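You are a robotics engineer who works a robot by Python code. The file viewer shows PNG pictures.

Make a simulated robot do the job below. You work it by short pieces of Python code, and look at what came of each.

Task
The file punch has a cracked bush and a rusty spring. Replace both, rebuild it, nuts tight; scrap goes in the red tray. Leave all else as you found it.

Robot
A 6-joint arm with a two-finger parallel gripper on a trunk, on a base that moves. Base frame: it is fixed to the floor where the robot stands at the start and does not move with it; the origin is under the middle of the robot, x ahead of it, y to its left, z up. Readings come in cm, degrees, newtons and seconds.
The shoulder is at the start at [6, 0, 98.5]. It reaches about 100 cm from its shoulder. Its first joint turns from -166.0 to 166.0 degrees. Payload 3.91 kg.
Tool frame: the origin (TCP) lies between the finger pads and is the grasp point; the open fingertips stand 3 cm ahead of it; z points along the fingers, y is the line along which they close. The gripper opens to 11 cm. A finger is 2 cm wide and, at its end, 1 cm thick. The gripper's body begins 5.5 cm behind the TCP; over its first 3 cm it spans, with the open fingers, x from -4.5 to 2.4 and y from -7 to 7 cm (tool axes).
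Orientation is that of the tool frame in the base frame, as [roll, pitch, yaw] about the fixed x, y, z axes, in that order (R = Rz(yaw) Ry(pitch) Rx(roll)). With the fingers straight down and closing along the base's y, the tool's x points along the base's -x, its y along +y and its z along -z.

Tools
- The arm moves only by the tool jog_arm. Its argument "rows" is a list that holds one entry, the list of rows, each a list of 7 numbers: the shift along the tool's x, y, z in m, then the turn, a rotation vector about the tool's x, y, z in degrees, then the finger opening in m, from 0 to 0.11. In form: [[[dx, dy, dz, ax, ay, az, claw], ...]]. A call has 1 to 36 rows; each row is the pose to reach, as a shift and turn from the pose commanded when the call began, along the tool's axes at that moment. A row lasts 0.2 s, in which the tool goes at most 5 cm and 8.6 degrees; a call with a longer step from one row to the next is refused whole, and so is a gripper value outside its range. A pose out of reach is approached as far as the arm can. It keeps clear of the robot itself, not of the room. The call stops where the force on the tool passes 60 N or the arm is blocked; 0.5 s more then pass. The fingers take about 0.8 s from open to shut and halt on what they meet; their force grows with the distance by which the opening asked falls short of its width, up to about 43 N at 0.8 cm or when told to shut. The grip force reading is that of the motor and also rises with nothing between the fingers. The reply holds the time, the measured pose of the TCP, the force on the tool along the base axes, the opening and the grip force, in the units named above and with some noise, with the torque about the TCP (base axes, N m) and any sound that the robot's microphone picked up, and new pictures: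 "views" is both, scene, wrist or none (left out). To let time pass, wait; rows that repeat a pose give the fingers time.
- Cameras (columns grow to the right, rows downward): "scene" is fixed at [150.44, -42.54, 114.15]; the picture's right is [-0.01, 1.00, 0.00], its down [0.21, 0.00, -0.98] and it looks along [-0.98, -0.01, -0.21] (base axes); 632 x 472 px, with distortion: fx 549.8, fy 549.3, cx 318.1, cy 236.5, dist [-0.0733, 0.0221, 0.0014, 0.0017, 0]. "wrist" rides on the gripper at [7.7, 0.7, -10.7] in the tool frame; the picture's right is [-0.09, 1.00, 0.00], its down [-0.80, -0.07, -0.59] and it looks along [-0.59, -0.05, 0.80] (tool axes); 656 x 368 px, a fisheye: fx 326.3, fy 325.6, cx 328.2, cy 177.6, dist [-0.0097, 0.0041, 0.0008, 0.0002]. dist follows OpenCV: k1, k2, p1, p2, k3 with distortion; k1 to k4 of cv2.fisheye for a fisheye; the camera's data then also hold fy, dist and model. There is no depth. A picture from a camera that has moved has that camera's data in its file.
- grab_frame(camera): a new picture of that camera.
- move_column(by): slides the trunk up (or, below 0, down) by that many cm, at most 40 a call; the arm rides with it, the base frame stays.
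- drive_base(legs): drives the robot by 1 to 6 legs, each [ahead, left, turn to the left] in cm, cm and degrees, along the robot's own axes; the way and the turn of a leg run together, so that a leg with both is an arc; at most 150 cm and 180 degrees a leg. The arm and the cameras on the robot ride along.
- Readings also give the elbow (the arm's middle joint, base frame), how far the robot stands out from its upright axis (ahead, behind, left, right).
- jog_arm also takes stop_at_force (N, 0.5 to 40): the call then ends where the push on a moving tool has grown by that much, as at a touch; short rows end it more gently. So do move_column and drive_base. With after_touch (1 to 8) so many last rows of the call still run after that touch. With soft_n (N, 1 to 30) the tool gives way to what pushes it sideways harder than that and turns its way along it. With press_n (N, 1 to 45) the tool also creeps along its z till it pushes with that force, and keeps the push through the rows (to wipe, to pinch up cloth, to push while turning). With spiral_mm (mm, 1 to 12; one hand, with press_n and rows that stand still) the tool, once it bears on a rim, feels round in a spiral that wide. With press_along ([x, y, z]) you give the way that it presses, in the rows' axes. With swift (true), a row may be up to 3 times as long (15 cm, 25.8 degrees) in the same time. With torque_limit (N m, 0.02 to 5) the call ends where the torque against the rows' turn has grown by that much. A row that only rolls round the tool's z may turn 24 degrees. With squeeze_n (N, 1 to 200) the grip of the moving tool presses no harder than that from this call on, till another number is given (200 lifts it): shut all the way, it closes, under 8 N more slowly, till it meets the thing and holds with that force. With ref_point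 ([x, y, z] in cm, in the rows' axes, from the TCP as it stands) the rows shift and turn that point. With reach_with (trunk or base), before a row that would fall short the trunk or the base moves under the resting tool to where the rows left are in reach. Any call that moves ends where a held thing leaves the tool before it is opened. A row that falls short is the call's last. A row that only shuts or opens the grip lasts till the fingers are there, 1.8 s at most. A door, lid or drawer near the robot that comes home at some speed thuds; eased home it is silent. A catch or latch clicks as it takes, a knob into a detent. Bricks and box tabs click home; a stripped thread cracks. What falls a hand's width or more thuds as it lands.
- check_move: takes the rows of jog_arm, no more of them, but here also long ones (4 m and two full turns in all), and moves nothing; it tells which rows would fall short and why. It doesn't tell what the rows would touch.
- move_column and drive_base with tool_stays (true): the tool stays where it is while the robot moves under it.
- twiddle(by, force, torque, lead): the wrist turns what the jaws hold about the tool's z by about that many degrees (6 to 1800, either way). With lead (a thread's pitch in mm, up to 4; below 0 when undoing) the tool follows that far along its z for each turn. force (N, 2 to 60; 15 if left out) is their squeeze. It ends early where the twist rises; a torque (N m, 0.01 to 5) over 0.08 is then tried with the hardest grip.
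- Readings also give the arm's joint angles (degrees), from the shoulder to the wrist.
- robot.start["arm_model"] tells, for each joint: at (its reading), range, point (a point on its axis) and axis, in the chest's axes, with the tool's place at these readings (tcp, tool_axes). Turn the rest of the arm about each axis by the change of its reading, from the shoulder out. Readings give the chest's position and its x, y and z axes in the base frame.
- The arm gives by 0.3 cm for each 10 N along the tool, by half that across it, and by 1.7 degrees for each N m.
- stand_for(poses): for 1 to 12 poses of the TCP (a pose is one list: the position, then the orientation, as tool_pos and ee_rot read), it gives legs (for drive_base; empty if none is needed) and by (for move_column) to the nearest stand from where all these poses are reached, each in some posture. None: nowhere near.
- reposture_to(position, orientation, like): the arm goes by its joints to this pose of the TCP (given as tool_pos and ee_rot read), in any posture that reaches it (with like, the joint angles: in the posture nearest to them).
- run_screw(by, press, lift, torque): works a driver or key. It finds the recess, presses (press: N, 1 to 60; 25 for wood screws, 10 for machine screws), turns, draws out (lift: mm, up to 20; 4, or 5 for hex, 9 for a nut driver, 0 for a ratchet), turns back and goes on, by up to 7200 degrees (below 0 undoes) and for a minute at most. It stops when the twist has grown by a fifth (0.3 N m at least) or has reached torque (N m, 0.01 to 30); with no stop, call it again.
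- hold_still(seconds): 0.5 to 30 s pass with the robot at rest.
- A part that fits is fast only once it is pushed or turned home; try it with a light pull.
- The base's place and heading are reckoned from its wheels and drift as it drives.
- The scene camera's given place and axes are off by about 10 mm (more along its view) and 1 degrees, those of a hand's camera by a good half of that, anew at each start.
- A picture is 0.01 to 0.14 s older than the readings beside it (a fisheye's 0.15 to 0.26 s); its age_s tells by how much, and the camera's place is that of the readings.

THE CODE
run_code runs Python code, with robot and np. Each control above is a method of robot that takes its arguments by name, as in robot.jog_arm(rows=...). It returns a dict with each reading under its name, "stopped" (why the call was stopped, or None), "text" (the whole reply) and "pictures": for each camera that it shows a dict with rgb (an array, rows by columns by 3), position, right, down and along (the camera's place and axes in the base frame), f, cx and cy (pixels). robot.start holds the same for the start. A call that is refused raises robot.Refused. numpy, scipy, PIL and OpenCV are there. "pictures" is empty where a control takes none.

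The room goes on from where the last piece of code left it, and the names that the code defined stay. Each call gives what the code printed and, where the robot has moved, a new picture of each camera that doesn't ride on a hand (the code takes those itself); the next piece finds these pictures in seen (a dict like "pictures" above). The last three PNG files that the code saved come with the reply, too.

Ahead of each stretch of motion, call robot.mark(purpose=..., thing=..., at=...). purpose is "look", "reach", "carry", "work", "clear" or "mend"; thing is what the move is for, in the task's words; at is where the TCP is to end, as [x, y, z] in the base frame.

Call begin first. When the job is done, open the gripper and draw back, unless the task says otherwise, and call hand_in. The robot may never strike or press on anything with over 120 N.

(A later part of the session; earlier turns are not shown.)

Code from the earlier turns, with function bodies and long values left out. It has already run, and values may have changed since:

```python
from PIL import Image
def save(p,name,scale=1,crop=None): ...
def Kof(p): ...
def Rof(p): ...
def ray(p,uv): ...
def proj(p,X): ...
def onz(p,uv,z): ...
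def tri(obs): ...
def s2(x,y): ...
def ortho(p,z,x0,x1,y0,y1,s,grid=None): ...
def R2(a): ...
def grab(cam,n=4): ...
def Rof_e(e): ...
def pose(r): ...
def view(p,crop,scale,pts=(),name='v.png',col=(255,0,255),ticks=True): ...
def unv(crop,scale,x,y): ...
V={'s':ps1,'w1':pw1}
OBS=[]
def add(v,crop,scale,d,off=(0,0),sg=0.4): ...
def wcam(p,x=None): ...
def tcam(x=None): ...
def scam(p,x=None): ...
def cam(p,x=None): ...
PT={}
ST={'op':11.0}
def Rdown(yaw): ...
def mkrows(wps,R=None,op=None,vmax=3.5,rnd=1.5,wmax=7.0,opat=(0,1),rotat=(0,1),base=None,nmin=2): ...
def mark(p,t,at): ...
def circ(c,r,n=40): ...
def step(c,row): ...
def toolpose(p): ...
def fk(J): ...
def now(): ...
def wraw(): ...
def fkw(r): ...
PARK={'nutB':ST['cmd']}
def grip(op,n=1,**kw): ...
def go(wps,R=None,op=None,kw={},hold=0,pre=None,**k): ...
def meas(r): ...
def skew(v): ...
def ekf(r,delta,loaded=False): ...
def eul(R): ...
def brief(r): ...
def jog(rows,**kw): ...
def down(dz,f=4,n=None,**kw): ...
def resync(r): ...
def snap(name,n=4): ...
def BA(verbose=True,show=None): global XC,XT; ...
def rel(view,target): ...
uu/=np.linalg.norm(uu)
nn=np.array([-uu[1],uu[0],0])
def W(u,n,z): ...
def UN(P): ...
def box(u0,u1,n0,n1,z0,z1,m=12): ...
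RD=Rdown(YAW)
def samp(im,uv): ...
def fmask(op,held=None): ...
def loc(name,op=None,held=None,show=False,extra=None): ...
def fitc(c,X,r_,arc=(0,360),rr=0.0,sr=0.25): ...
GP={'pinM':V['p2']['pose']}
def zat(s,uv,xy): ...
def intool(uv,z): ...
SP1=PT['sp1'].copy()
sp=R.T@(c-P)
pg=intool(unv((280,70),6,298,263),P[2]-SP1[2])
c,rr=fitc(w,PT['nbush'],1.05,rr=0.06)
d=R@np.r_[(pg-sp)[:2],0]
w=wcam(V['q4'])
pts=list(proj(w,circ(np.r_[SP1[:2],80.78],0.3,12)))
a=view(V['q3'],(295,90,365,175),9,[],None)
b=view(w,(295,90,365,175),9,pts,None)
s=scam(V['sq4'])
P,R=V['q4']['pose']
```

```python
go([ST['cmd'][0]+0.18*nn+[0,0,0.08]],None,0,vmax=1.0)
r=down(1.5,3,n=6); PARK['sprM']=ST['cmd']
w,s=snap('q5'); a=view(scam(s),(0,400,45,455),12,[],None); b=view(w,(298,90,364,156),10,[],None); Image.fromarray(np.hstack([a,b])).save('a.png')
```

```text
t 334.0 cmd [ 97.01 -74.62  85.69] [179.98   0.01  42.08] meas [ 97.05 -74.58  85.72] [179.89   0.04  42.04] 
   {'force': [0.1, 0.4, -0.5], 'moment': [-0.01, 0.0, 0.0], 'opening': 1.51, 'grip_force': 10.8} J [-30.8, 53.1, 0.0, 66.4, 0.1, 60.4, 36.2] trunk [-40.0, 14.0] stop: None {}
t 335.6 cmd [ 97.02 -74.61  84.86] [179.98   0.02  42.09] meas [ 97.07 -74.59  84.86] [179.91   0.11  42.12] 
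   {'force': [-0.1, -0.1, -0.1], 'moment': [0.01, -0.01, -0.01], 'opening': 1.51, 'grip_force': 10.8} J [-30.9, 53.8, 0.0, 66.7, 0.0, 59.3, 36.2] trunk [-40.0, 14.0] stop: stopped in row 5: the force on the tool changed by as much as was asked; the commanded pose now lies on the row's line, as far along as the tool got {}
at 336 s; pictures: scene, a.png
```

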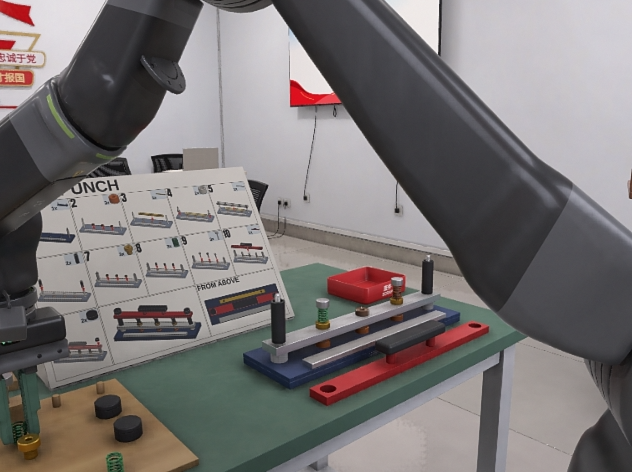

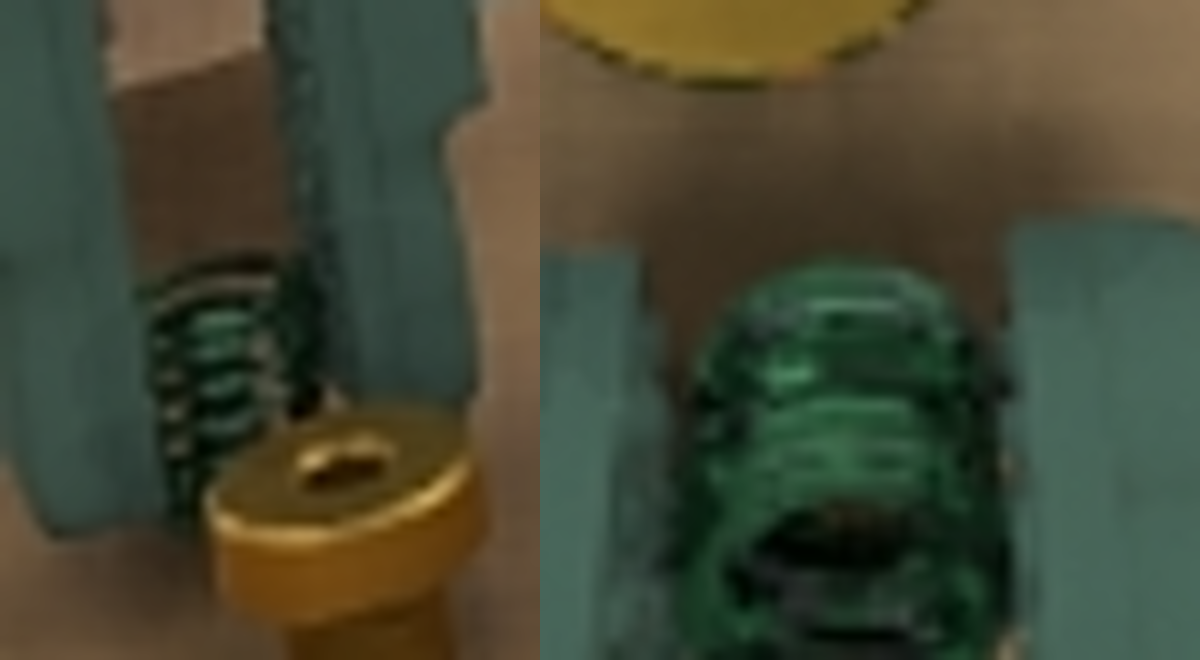

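```python
P=ST['cmd'][0]
mark('clear','green spring',P+[0,0,4])
grip(2.8)
mark('reach','cracked bush',W(0,0,87.7))
go([P+[0,0,7],W(38,-3,97),W(14,-1,97.5),W(0,0,95),W(0,0,90.5)],RD,3.3,vmax=4.2,hold=3,opat=(0.2,0.8))
w,s=snap('b1'); loc('b1'); w=wcam(w)
c,rr=fitc(w,W(0,-0.04,85.35),1.05,arc=(70,290),rr=0.04); print(UN(c),rr)
c2,rr2=fitc(w,W(0,-0.04,84.54),1.05,arc=(-60,60),sr=0.15); print(UN(c2),rr2)
a=view(w,(290,70,370,150),8,proj(w,circ(c,rr,20)),None); s=scam(s)
b=view(s,(343,292,383,332),16,list(proj(s,circ(c,rr,12)))+list(proj(s,circ(np.r_[c[:2],84.54],rr,12))),None); Image.fromarray(np.hstack([a,b])).save('a.png')
```

```text
t 336.1 cmd [ 97.03 -74.61  84.85] [179.98   0.02  42.09] meas [ 97.07 -74.61  84.84] [179.96   0.06  42.08] 
   {'force': [0.4, -0.5, 0.0], 'moment': [-0.01, -0.04, 0.01], 'opening': 2.84, 'grip_force': 0.1} J [-30.9, 53.9, 0.0, 66.6, 0.0, 59.4, 36.3] trunk [-40.0, 14.0] stop: None {'mean force': [-0.06, 0.37, -0.03]}
t 341.8 cmd [ 66.05 -35.67  90.36] [179.99   0.    42.09] meas [ 66.06 -35.67  90.33] [179.88   0.05  42.13] 
   {'force': [-0.4, -0.1, 0.1], 'moment': [0.0, -0.02, -0.04], 'opening': 3.22, 'grip_force': 0.0} J [19.5, 41.3, 0.0, 80.5, 0.1, 58.1, -14.2] trunk [-40.0, 14.0] stop: None {'mean force': [-0.06, 0.2, -0.06]}
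b1 loc [-0.02 -0.03 90.26] [179.92  -0.2   42.12] d [-0.05 -0.03 -0.08  0.14 -0.18  0.01] n 183 med 0.2
[ 0.04 -0.03 85.35] 1.095
[ 0.03   0.005 84.54 ] 1.05
at 342 s; pictures: scene, a.png
```

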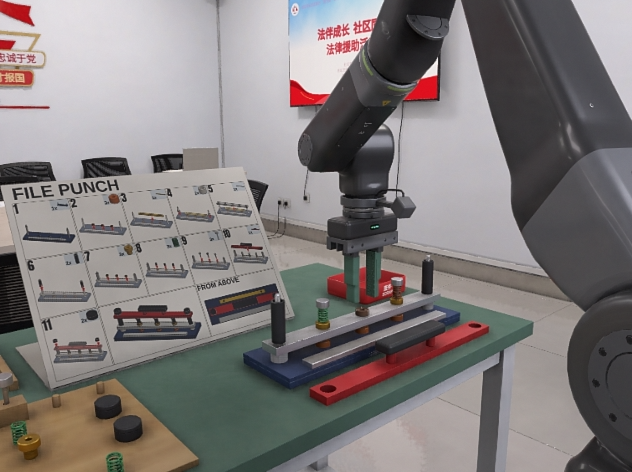

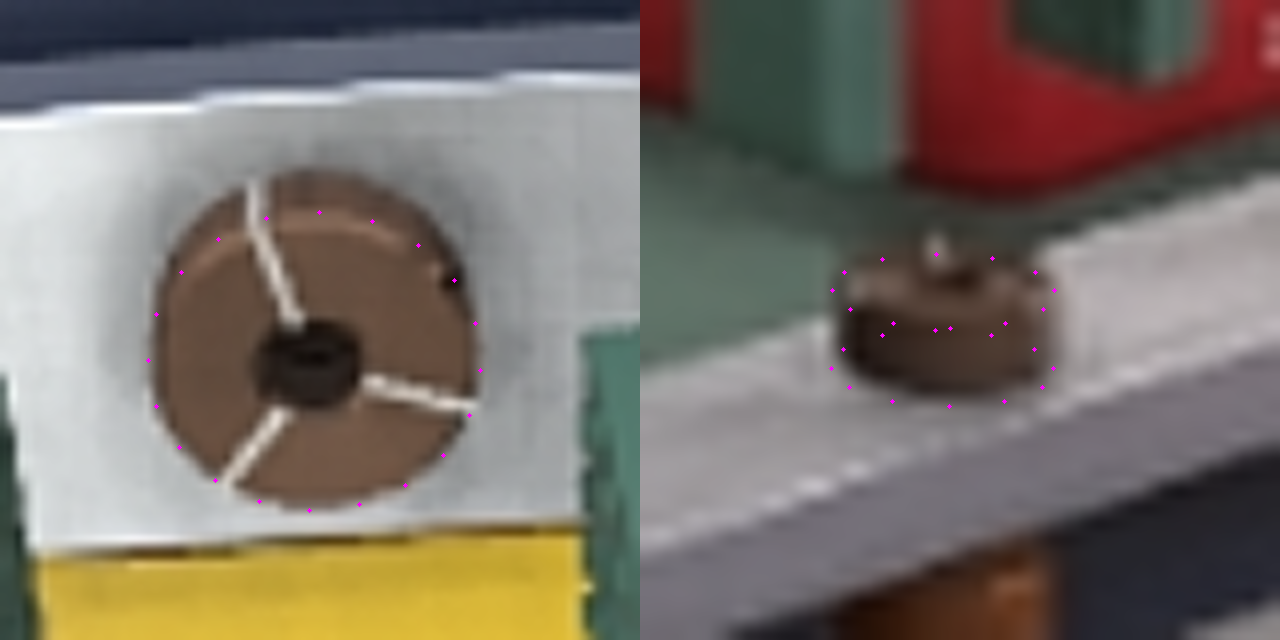

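```python
go([rel('b1',W(0.02,-0.04,87.8))],None,3.2,vmax=1.5)
grip(0,1,squeeze_n=20)
w,s=snap('b2'); loc('b2',held=(1.2,2,3.4)); GP['bush']=V['b2']['pose']
mark('carry','cracked bush',[40,-33.5,85.5])
P=ST['cmd'][0]
go([P+[0,0,3.0]],None,0,vmax=0.8,kw=dict(stop_at_force=20),hold=2)
w,s=snap('b3'); loc('b3',held=(1.2,2,4.6))
a=view(w,(290,70,370,170),6,[],None); b=view(s,(343,282,393,332),12,[],None); Image.fromarray(np.hstack([a,b])).save('a.png')
s=scam(V['sp1'])
X,e=tri([(s,unv((300,265),10,275,128)),(wcam(V['w9']),unv((130,0),3,1e3,0))]) if 0 else (None,None)
for z in (82.5,83.0):
    print(z,[UN(onz(s,unv((300,265),10,*q),z)).round(1) for q in ((275,128),(650,22),(1052,100))],[UN(onz(wcam(V['w6']),unv((230,0),5,*q),z)).round(1) for q in ((703,940),)],[UN(onz(wcam(V['w2']),(q[0]/2,q[1]/2),z)).round(1) for q in ((110,383),(188,372),(180,484))])
```

```text
t 342.7 cmd [ 66.04 -35.72  87.97] [179.98   0.    42.09] meas [ 66.   -35.73  88.06] [179.89   0.02  42.1 ] 
   {'force': [0.6, 0.4, 0.3], 'moment': [0.01, 0.01, 0.04], 'opening': 3.22, 'grip_force': 0.0} J [19.5, 43.3, 0.0, 81.4, 0.1, 55.2, -14.2] trunk [-40.0, 14.0] stop: None {}
t 344.0 cmd [ 66.03 -35.72  87.98] [179.98   0.01  42.09] meas [ 66.02 -35.72  87.99] [179.98   0.03  42.09] 
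   {'force': [-0.3, 0.6, -0.8], 'moment': [0.0, 0.03, -0.01], 'opening': 2.11, 'grip_force': 16.3} J [19.5, 43.4, 0.0, 81.5, 0.0, 55.1, -14.1] trunk [-40.0, 14.0] stop: None {'mean force': [-0.09, -0.24, 0.17]}
b2 loc [-0.01 -0.03 87.91] [179.98  -0.14  42.12] d [-0.02  0.02 -0.07  0.1  -0.12  0.03] n 206 med 0.19
t 346.1 cmd [ 66.03 -35.73  91.02] [179.99   0.01  42.09] meas [ 66.03 -35.73  91.13] [179.99   0.01  42.12] 
   {'force': [0.0, 0.1, -1.0], 'moment': [0.0, -0.01, -0.03], 'opening': 2.11, 'grip_force': 16.7} J [19.5, 40.7, 0.0, 80.2, 0.0, 59.1, -14.1] trunk [-40.0, 14.0] stop: None {'mean force': [0.71, 0.22, -0.09]}
b3 loc [ 0.02 -0.05 91.07] [179.97  -0.12  42.14] d [-0.02 -0.02 -0.01  0.08 -0.1   0.03] n 194 med 0.2
82.5 [array([-14.9, -24.7,  82.5]), array([-26.8, -25.4,  82.5]), array([-28.5, -15.1,  82.5])] [array([-13. , -12.9,  82.5])] [array([-26.9, -13.4,  82.5]), array([-17.2, -12.9,  82.5]), array([-26. , -24.3,  82.5])]
83.0 [array([-13.7, -23.4,  83. ]), array([-25.5, -24.1,  83. ]), array([-27.1, -14. ,  83. ])] [array([-13.1, -12.5,  83. ])] [array([-26.1, -13.1,  83. ]), array([-16.6, -12.6,  83. ]), array([-25.3, -23.8,  83. ])]
at 346 s; pictures: scene, a.png
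```

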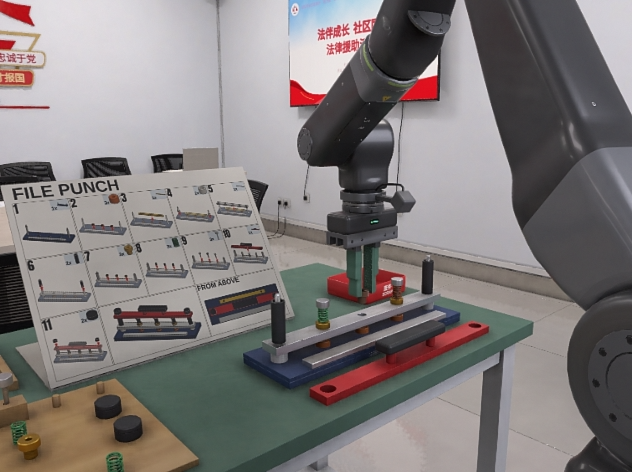

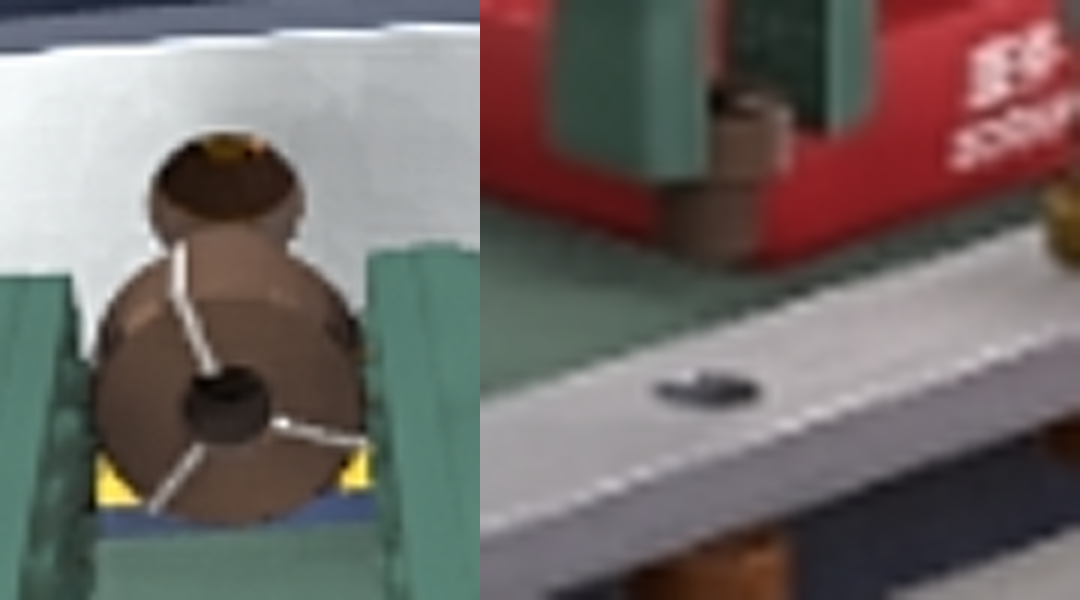

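```python
w=wcam(V['b3']); c,rr=fitc(w,W(0,-0.04,84.54),0.72,arc=(-110,110),rr=0.06,sr=0.15); print('hole',UN(c),rr); HOLE=c
P=ST['cmd'][0]
rows=mkrows([W(-2,-4,93),W(-15,-14,92),W(-18.3,-16.5,89),W(-18.3,-16.5,85.2)],RD,0,vmax=3.0)
ck=robot.check_move(rows=[rows])['text']; print(ck)
if ck.startswith('every'):
    jog(rows+[rows[-1]])
    w,s=snap('b4'); save(w,'a.png',2)
```

```text
hole [-0.02 -0.08 84.54] 0.735
every row is in reach
t 349.3 cmd [ 41.62 -33.27  85.27] [-180.      0.01   42.1 ] meas [ 41.68 -33.33  85.32] [179.99   0.09  42.14] 
   {'force': [0.3, -0.3, 0.3], 'moment': [0.0, -0.02, 0.02], 'opening': 2.11, 'grip_force': 16.3} J [29.9, 74.6, 0.0, 21.6, 0.0, 83.6, -24.6] trunk [-40.0, 14.0] stop: None {}
at 349 s; pictures: scene, a.png
```

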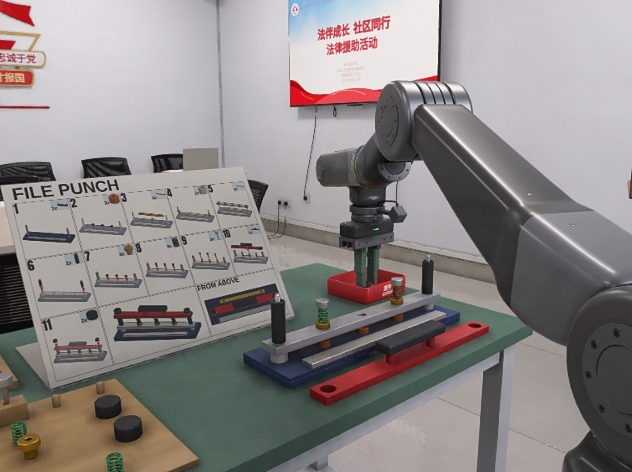

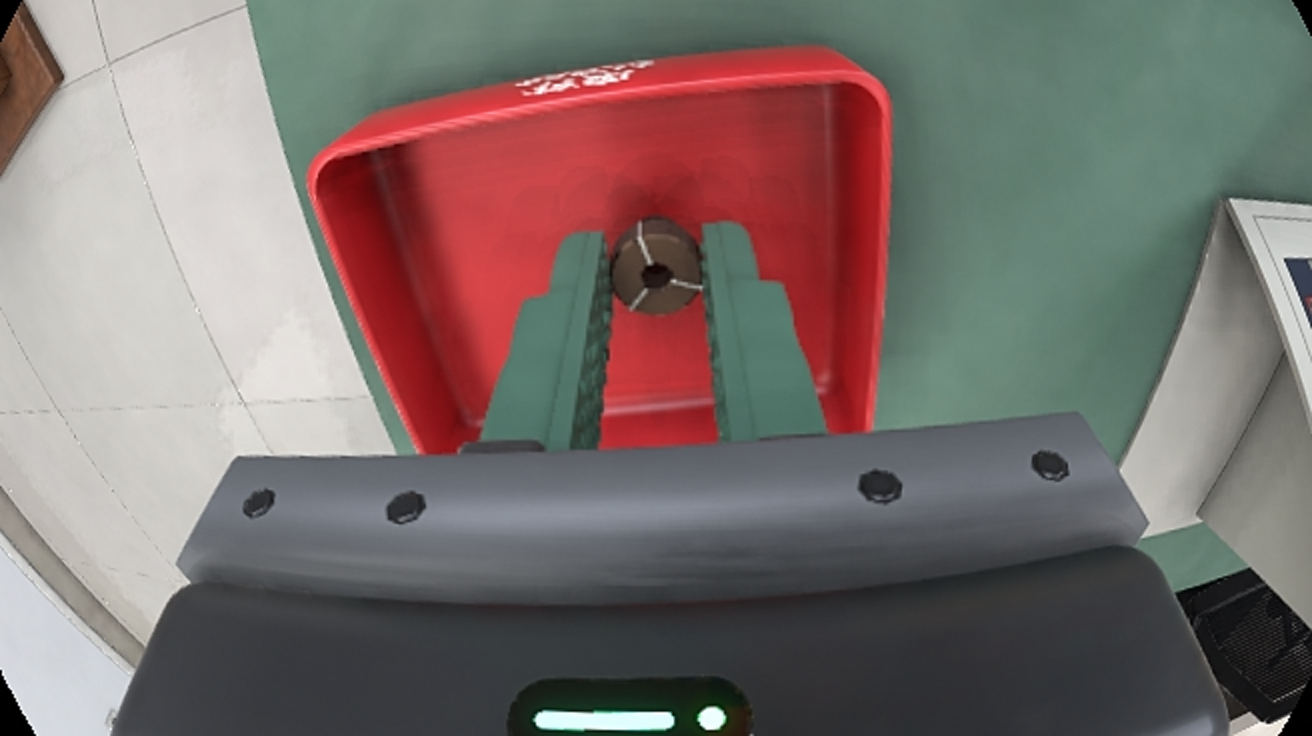

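```python
P=ST['cmd'][0]
mark('clear','cracked bush',P+[0,0,5])
grip(3.2)
mark('reach','far punch pin',W(-8.27,0,91))
go([P+[0,0,7],W(-12,-7,95.5),W(-8.27,-0.04,95.5),W(-8.27,-0.04,93.8)],RD,3.2,vmax=3.2,hold=3,rnd=1.2)
w,s=snap('r1'); loc('r1'); w=wcam(w)
c,rr=fitc(w,W(-8.27,-0.04,88.85),0.96,arc=(70,290),rr=0.04); print(UN(c),rr)
save(w,'b.png',2); view(w,(290,70,370,150),6,proj(w,circ(c,rr,20)),'a.png')
```

```text
t 350.1 cmd [ 41.63 -33.3   85.27] [180.     0.01  42.1 ] meas [ 41.66 -33.34  85.28] [179.91  -0.03  42.14] 
   {'force': [0.1, 0.3, 0.3], 'moment': [0.0, -0.02, 0.0], 'opening': 3.21, 'grip_force': 0.2} J [29.9, 74.8, 0.0, 21.3, 0.0, 83.9, -24.6] trunk [-40.0, 14.0] stop: None {'mean force': [0.23, -0.32, -0.1]}
t 353.4 cmd [ 60.4  -29.52  93.64] [180.    0.   42.1] meas [ 60.34 -29.47  93.52] [179.91  -0.06  42.14] 
   {'force': [-0.1, 0.3, -0.1], 'moment': [-0.03, 0.02, -0.01], 'opening': 3.21, 'grip_force': 0.1} J [27.9, 42.8, 0.0, 71.6, 0.0, 65.7, -22.6] trunk [-40.0, 14.0] stop: None {'mean force': [0.03, 0.28, -0.17]}
r1 loc [-8.45 -0.08 93.42] [179.94  -0.27  42.16] d [-0.05  0.02 -0.16  0.15 -0.19  0.04] n 187 med 0.19
[-8.295  0.005 88.85 ] 1.005
at 353 s; pictures: scene, b.png, a.png
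```

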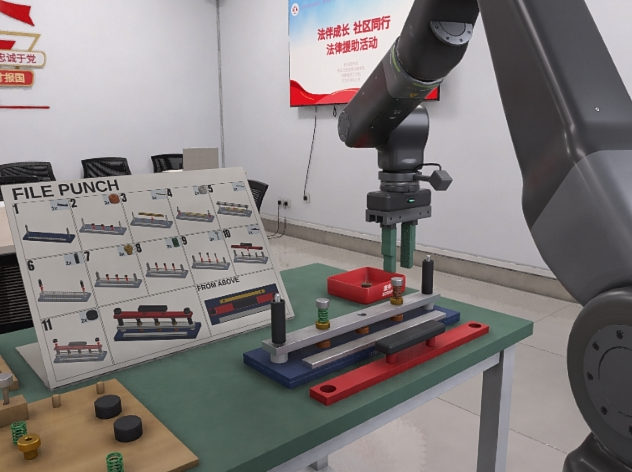

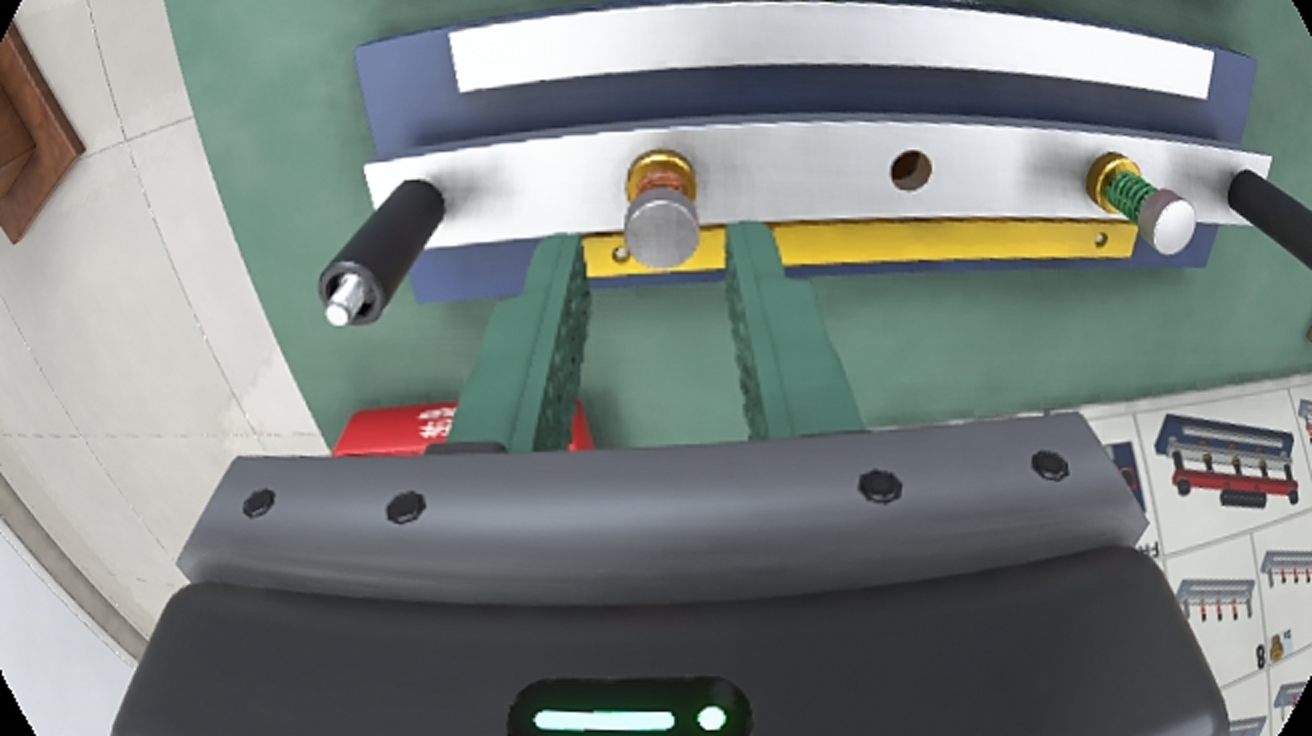

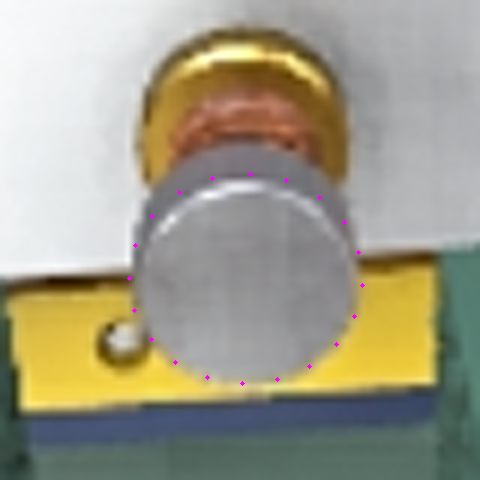

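```python
go([rel('r1',W(-8.31,-0.04,90.92))],None,3.0,vmax=1.8)
grip(0,1,squeeze_n=15)
w,s=snap('r2'); loc('r2',held=(1.1,2,3.2)); GP['pinA']=V['r2']['pose']
H2=PT['h2'].copy()
mark('carry','far punch pin',H2+[0,0,5.8])
P=ST['cmd'][0]
go([P+[0,0,9],W(10,-3,101.5),W(46,-8.5,99),H2+[0,0,13],H2+[0,0,8.5]],RD,0,vmax=4.2,hold=3,rnd=1.2)
w,s=snap('r3'); w=wcam(w)
view(w,(280,60,380,165),8,[proj(w,PT['h2'])]+list(proj(tcam(),circ([0,0,7.8],0.3,12))),'a.png'); save(w,'b.png',1.5)
```

```text
t 354.6 cmd [ 60.53 -29.56  91.16] [-180.      0.01   42.1 ] meas [ 60.54 -29.49  91.2 ] [-179.91    0.11   42.18] 
   {'force': [-0.4, -0.5, 0.3], 'moment': [0.04, -0.02, -0.01], 'opening': 3.02, 'grip_force': 0.0} J [27.8, 44.2, 0.0, 73.4, -0.1, 62.3, -22.4] trunk [-40.0, 14.0] stop: None {}
t 355.9 cmd [ 60.52 -29.55  91.18] [179.99  -0.    42.11] meas [ 60.52 -29.53  91.22] [179.88  -0.18  42.2 ] 
   {'force': [0.7, -0.5, 0.3], 'moment': [0.01, 0.0, 0.03], 'opening': 1.86, 'grip_force': 12.5} J [27.8, 44.4, 0.0, 73.0, 0.0, 62.8, -22.5] trunk [-40.0, 14.0] stop: None {'mean force': [-0.05, -0.1, 0.23]}
r2 loc [-8.27 -0.01 91.12] [179.86  -0.3   42.18] d [-0.03 -0.03 -0.08  0.08 -0.21  0.03] n 195 med 0.18
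t 362.7 cmd [ 95.84 -82.76  91.63] [179.99  -0.01  42.09] meas [ 95.83 -82.75  91.64] [179.96  -0.11  42.19] 
   {'force': [0.2, 0.2, 0.3], 'moment': [-0.01, -0.02, 0.03], 'opening': 1.86, 'grip_force': 12.5} J [-31.2, 59.3, 0.0, 43.1, 0.1, 77.6, 36.5] trunk [-40.0, 14.0] stop: None {'mean force': [0.05, 0.07, -0.31]}
at 363 s; pictures: scene, a.png, b.png
```

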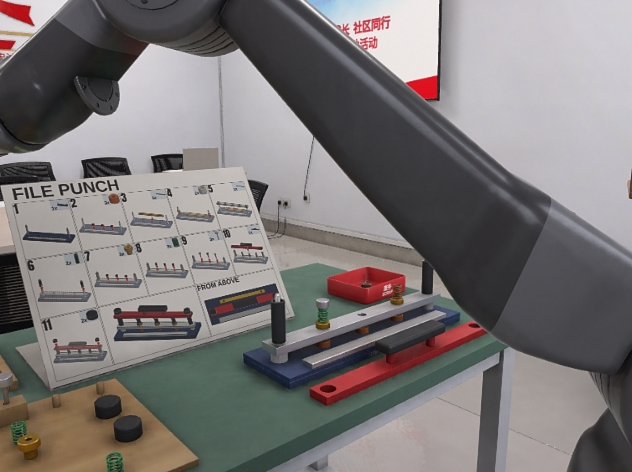

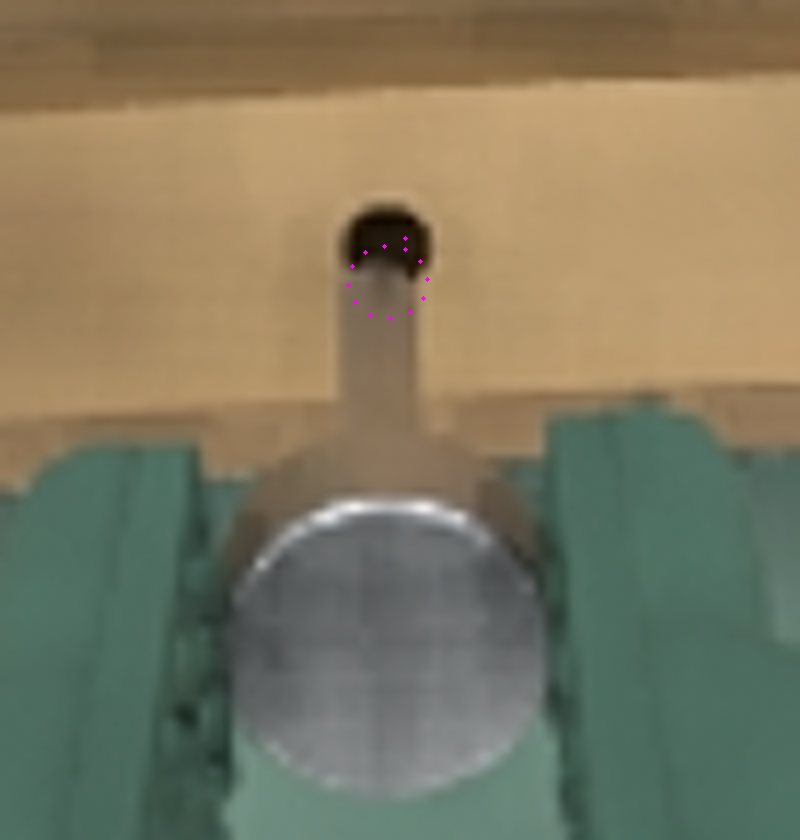

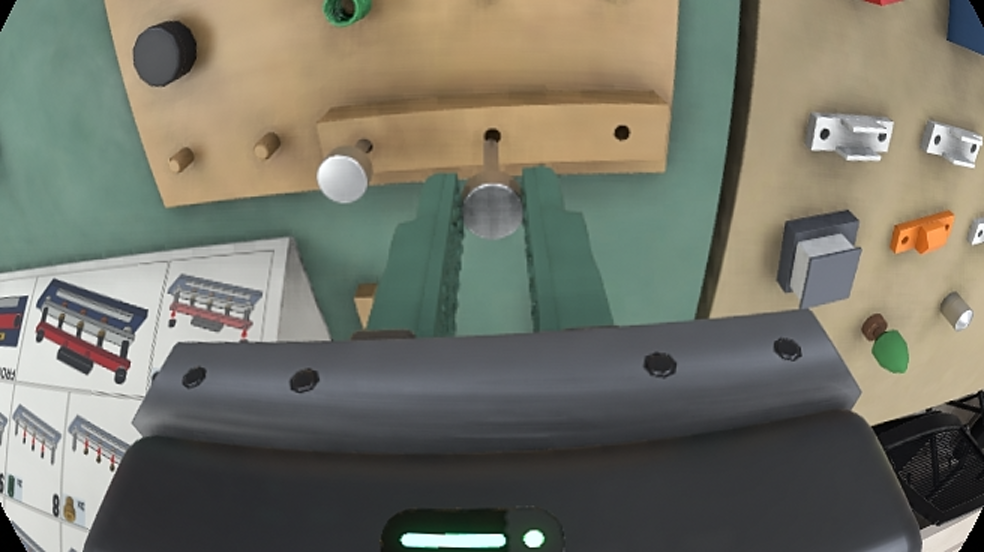

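```python
P,R=V['r3']['pose']
hole=intool(unv((280,60),8,386,246),P[2]-H2[2]); dep=GP['pinA'][0][2]+0.06-83.3
tip=intool(unv((280,60),8,378,258),dep)-[0.27,0,0]
print(hole,tip,'first pin:',intool(unv((270,50),8,467,324),GP['pinM'][0][2]+0.06-83.3)-[0.27,0,0],intool(unv((270,50),8,468,328),V['p4']['pose'][0][2]-83.0))
d=R@np.r_[(hole-tip)[:2],0]; print(d)
def insert(d,dz,f=4,n=None,first=0.25,**kw):
    n=n or max(2,int(np.ceil(dz/0.36))); P,R=ST['cmd']; d=np.r_[d[:2],0]
    rows=[[*map(float,R.T@(d+[0,0,-z])/100),0,0,0,ST['op']/100] for z in np.r_[first,np.linspace(first,dz,n+1)[1:]]]
    c=ST['cmd']; r=robot.jog_arm(rows=[rows],stop_at_force=f,**kw); ST['prev']=c; ST['cmd']=step(c,rows[-1]); F=np.array(r['force'])
    if r['stopped']: ST['cmd']=(np.r_[(c[0]+d)[:2],meas(r)[0][2]-0.03*F[2]],c[1]); ST['cov'][2,2]+=0.01
    ekf(r,ST['cmd'][0]-c[0],np.linalg.norm(F)>4); brief(r); return r
r=insert(d,3.5,first=0.15)
```

```text
[-0.0137 -0.0151  8.6147] [-0.1001 -0.0586  7.8839] first pin: [0.0325 0.0202 7.8231] [0.0386 0.0053 8.4295]
[0.0932 0.0258 0.0001]
t 364.1 cmd [ 95.9  -82.79  91.01] [179.99  -0.01  42.1 ] meas [ 95.86 -82.85  91.  ] [179.95  -0.17  42.22] 
   {'force': [0.7, 0.2, -0.4], 'moment': [0.02, 0.0, -0.04], 'opening': 1.86, 'grip_force': 12.6} J [-31.2, 59.7, 0.0, 43.2, 0.1, 77.1, 36.5] trunk [-40.0, 14.0] stop: stopped in row 5: the force on the tool changed by as much as was asked; the commanded pose now lies on the row's line, as far along as the tool got {}
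at 364 s; pictures: scene
```

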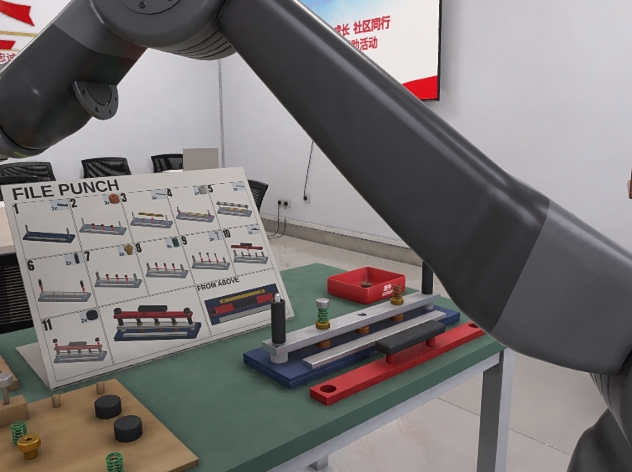

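```python
w,s=snap('r4'); 
a=view(V['p4'],(308,75,348,115),14,[],None); b=view(V['r3'],(308,75,348,115),14,[],None); c_=view(w,(308,75,348,115),14,[],None); Image.fromarray(np.hstack([a,b,c_])[:, 280:]).save('a.png')
for n_ in ('r3','r4'):
    w=wcam(V[n_]); P,R=w['pose']; c,rr=fitc(w,PT['h3'],0.34,sr=0.3); print(n_,UN(P).round(2),'h3 in tool',R.T@(c-P))
```

```text
r3 [54.89 -9.43 91.63] h3 in tool [-0.1316  5.5079  8.6147]
r4 [54.97 -9.44 91.01] h3 in tool [-0.0601  5.5825  7.9871]
at 364 s; pictures: a.png
```

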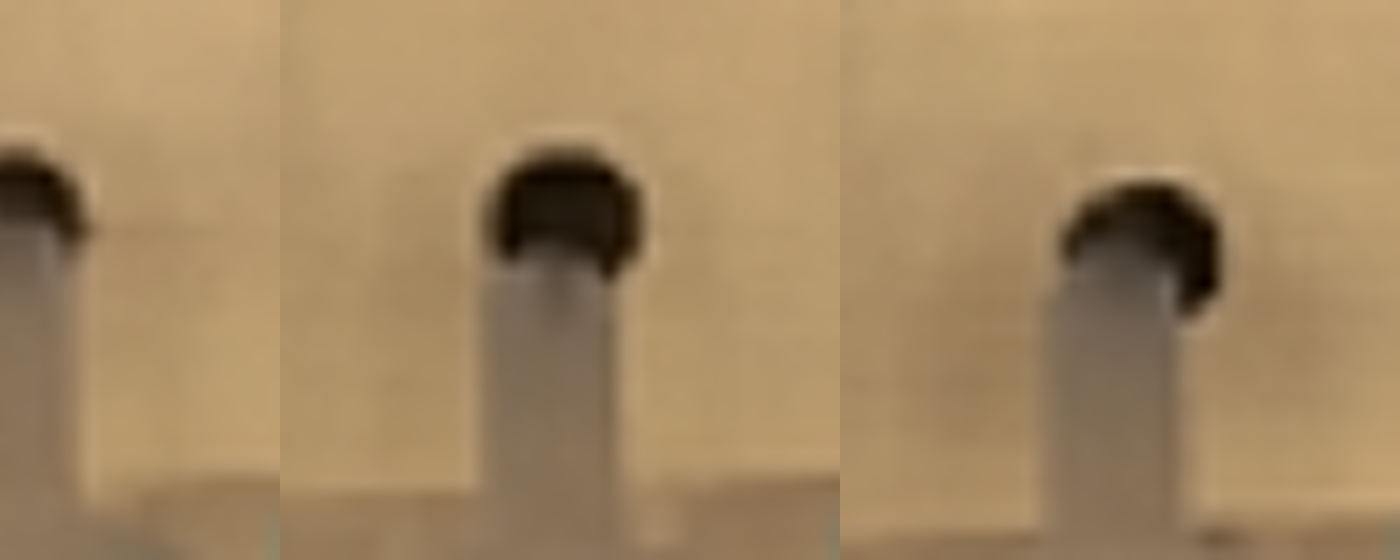

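```python
a=view(V['r3'],(300,75,356,165),10,[],None); b=view(V['r4'],(300,75,356,165),10,[],None); Image.fromarray(np.hstack([a,b])).save('a.png')
```

```text
at 364 s; pictures: a.png
```

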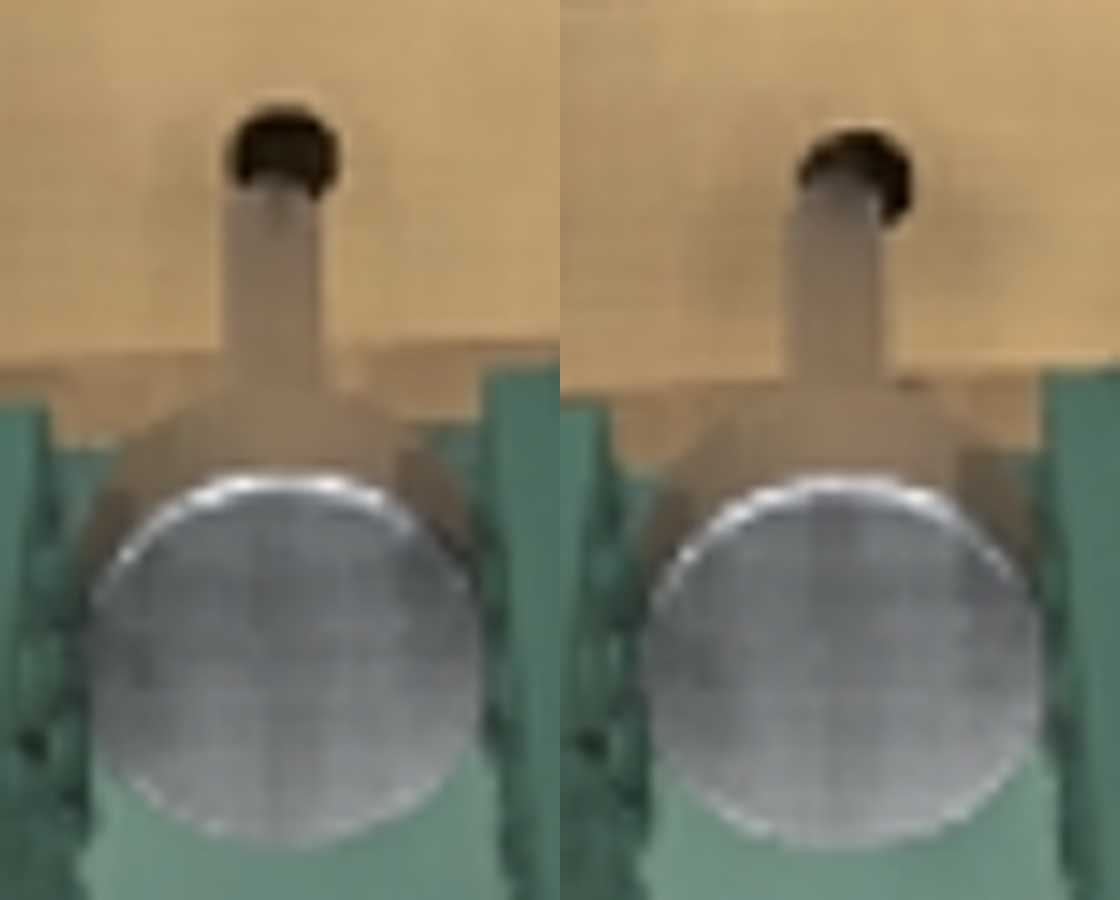

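```python
def shift(du,dn,dz=0,hold=2,**kw):
    P,R=ST['cmd']; row=[*map(float,R.T@(du*uu+dn*nn+[0,0,dz])/100),0,0,0,ST['op']/100]; return jog([row]*(1+hold),**kw)
shift(0.12,0.14,0.05)
w,s=snap('r5'); b=view(w,(308,75,348,115),14,[],'a.png')
w=wcam(w); P,R=w['pose']; c,rr=fitc(w,PT['h3'],0.34,sr=0.3); print('h3 in tool',R.T@(c-P))
```

```text
t 364.8 cmd [ 96.12 -82.75  91.06] [179.99  -0.02  42.11] meas [ 96.19 -82.69  91.06] [179.94  -0.15  42.26] 
   {'force': [-0.4, -0.8, -1.7], 'moment': [0.01, -0.01, -0.03], 'opening': 1.86, 'grip_force': 12.5} J [-31.5, 59.4, 0.0, 43.8, 0.1, 76.9, 36.7] trunk [-40.0, 14.0] stop: None {'mean force': [0.06, 0.59, -0.39]}
h3 in tool [-0.3403  5.5238  8.0437]
at 365 s; pictures: scene, a.png
```

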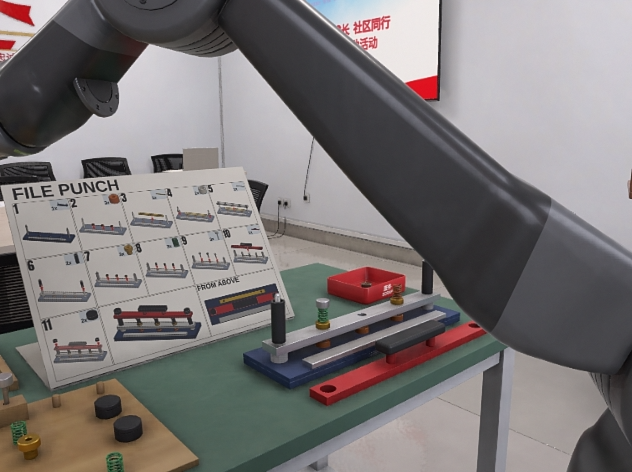

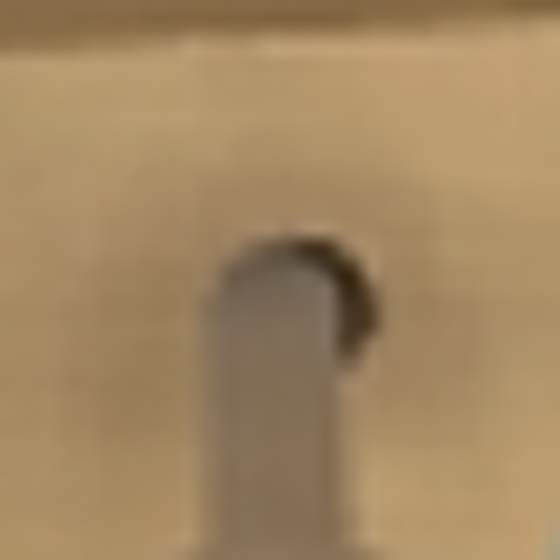

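```python
r=jog([[0,0,0,0,0,0,0]]*3,press_n=6,spiral_mm=2.5,squeeze_n=40); print(r['text'].split('chest axes')[1])
w,s=snap('r6'); b=view(w,(290,75,366,165),7,[],'a.png')
```

```text
t 383.6 cmd [ 96.37 -83.06  88.45] [179.99  -0.02  42.11] meas [ 96.35 -83.01  88.61] [-179.41   -0.06   41.91] 
   {'force': [-1.4, 3.4, 5.4], 'moment': [0.15, 0.06, -0.01], 'opening': 1.76, 'grip_force': 36.4} J [-31.8, 61.3, 0.0, 44.1, -0.4, 74.9, 37.5] trunk [-40.0, 14.0] stop: None {'mean force': [-0.11, 0.09, 4.99], 'the tool went since the first touch': [0.21, -0.24, -0.16]}
: [[-0.6758, -0.737, -0.0012], [0.737, -0.6758, -0.0008], [-0.0002, -0.0014, 1.0]]
at 384 s; pictures: scene, a.png
```

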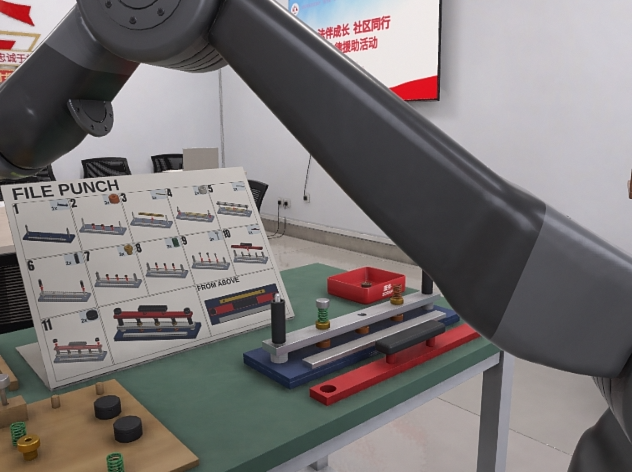

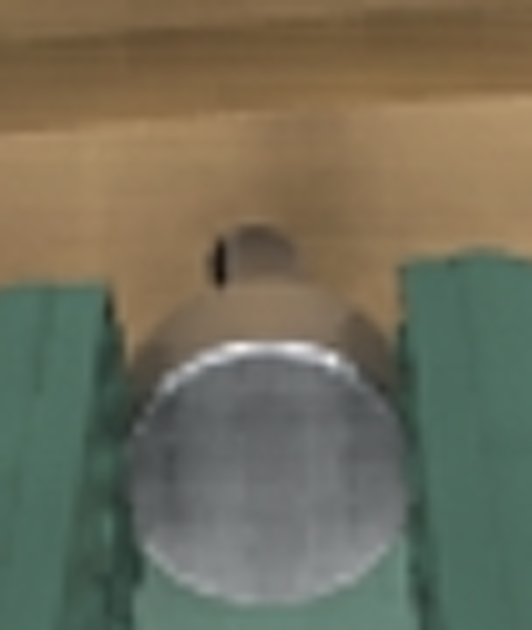

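```python
PARK['pinA']=(np.r_[H2[:2],88.7],RD); P=ST['cmd'][0]
mark('clear','far punch pin',P+[0,0,4])
grip(3.2)
NBU=W(49.35,0.30,82.9)
mark('reach','new bush',NBU+[0,0,2.35])
go([P+[0,0,4.5],NBU+[0,0,9.5],NBU+[0,0,5.0]],RD,3.4,vmax=2.6,hold=3,rnd=1.0)
w,s=snap('n1'); w=wcam(w); P,R=w['pose']
c,rr=fitc(w,NBU,1.05,rr=0.04,sr=0.3); print(UN(c),rr,R.T@(c-P))
save(w,'b.png',1.5); view(w,(290,70,370,150),6,proj(w,circ(c,rr,20)),'a.png')
```

```text
t 384.7 cmd [ 96.34 -83.01  88.56] [-179.97   -0.03   42.1 ] meas [ 96.33 -82.98  88.59] [-179.28   -0.11   41.95] 
   {'force': [0.2, 0.0, -0.6], 'moment': [0.02, -0.01, 0.0], 'opening': 3.18, 'grip_force': 0.0} J [-31.8, 61.3, 0.0, 44.2, -0.5, 75.0, 37.5] trunk [-40.0, 14.0] stop: None {'mean force': [-0.08, 0.4, 0.31]}
t 387.9 cmd [ 99.33 -72.19  87.82] [-180.      0.     42.08] meas [ 99.33 -72.26  87.75] [-179.95   -0.04   41.96] 
   {'force': [-0.3, 0.0, -0.6], 'moment': [-0.04, 0.0, -0.01], 'opening': 3.37, 'grip_force': 0.1} J [-32.6, 48.4, 0.0, 72.0, 0.0, 59.6, 38.1] trunk [-40.0, 14.0] stop: None {'mean force': [0.19, -0.16, -0.59]}
[49.545  0.415 82.9  ] 1.1 [0.1891 0.1244 4.8842]
at 388 s; pictures: scene, b.png, a.png
```

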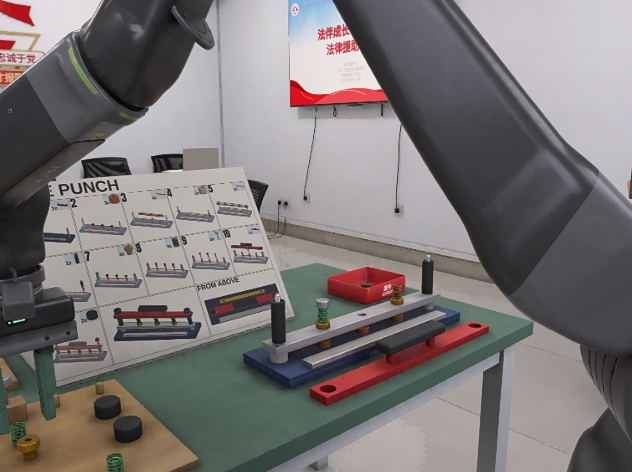

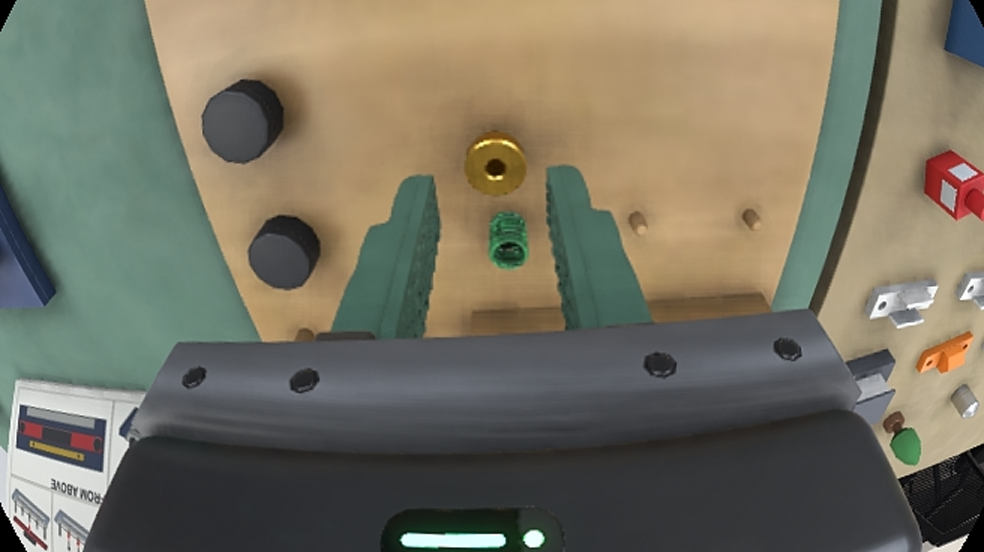

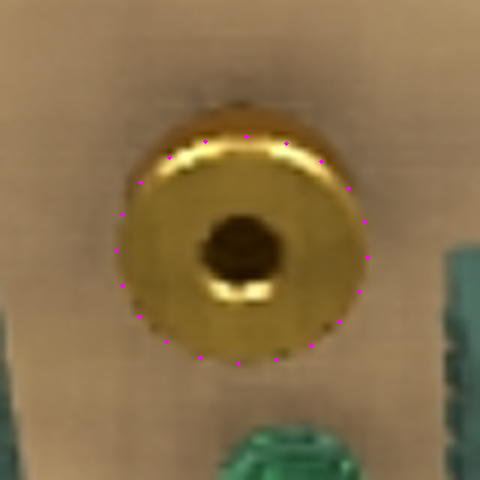

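```python
go([rel('n1',np.r_[(c-0.03*nn)[:2],85.2])],None,3.3,vmax=1.5)
grip(0,1,squeeze_n=30)
w,s=snap('n2'); GP['nbush']=V['n2']['pose']
mark('carry','new bush',W(0,-0.04,87.8))
P=ST['cmd'][0]
go([P+[0,0,9],W(38,0,99),W(14,0,99),W(0,-0.05,97),W(0,-0.05,89.9)],RD,0,vmax=4.0,hold=3,rnd=1.2)
w,s=snap('n3'); loc('n3',held=(1.2,2,4.6)); w=wcam(w)
a=view(V['n2'],(290,70,370,170),7,[],None); b=view(w,(290,70,370,170),7,proj(w,circ(W(0,-0.05,84.54),0.735,20)),None); Image.fromarray(np.hstack([a,b])).save('a.png')
s=scam(s); view(s,(343,282,393,332),12,proj(s,circ(W(0,-0.05,84.54),0.735,10)),'b.png')
```

```text
t 388.9 cmd [ 99.54 -72.18  85.21] [-179.99   -0.     42.08] meas [ 99.55 -72.19  85.17] [-179.9    -0.1    41.98] 
   {'force': [-0.7, -0.9, 0.0], 'moment': [-0.02, 0.0, 0.02], 'opening': 3.37, 'grip_force': 0.1} J [-32.8, 50.5, 0.0, 73.0, 0.0, 56.6, 38.3] trunk [-40.0, 14.0] stop: None {}
t 389.9 cmd [ 99.55 -72.2   85.2 ] [-179.99   -0.     42.07] meas [ 99.56 -72.26  85.18] [-179.99    0.     41.99] 
   {'force': [0.2, 0.3, -0.1], 'moment': [-0.04, 0.0, 0.02], 'opening': 2.08, 'grip_force': 27.3} J [-32.8, 50.5, 0.0, 72.9, 0.0, 56.5, 38.3] trunk [-40.0, 14.0] stop: None {'mean force': [0.1, -0.11, 0.07]}
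t 396.0 cmd [ 66.21 -35.51  89.94] [180.     0.    42.07] meas [ 66.26 -35.46  89.94] [179.93   0.02  41.92] 
   {'force': [-0.8, -0.1, -0.4], 'moment': [0.01, -0.02, 0.03], 'opening': 2.08, 'grip_force': 27.3} J [19.6, 41.4, 0.0, 81.2, 0.1, 57.3, -14.1] trunk [-40.0, 14.0] stop: None {'mean force': [-0.01, -0.12, -0.51]}
n3 loc [-0.15  0.26 89.79] [179.87  -0.22  41.94] d [-0.1   0.07 -0.15  0.09 -0.24 -0.05] n 198 med 0.2
at 396 s; pictures: scene, a.png, b.png
```

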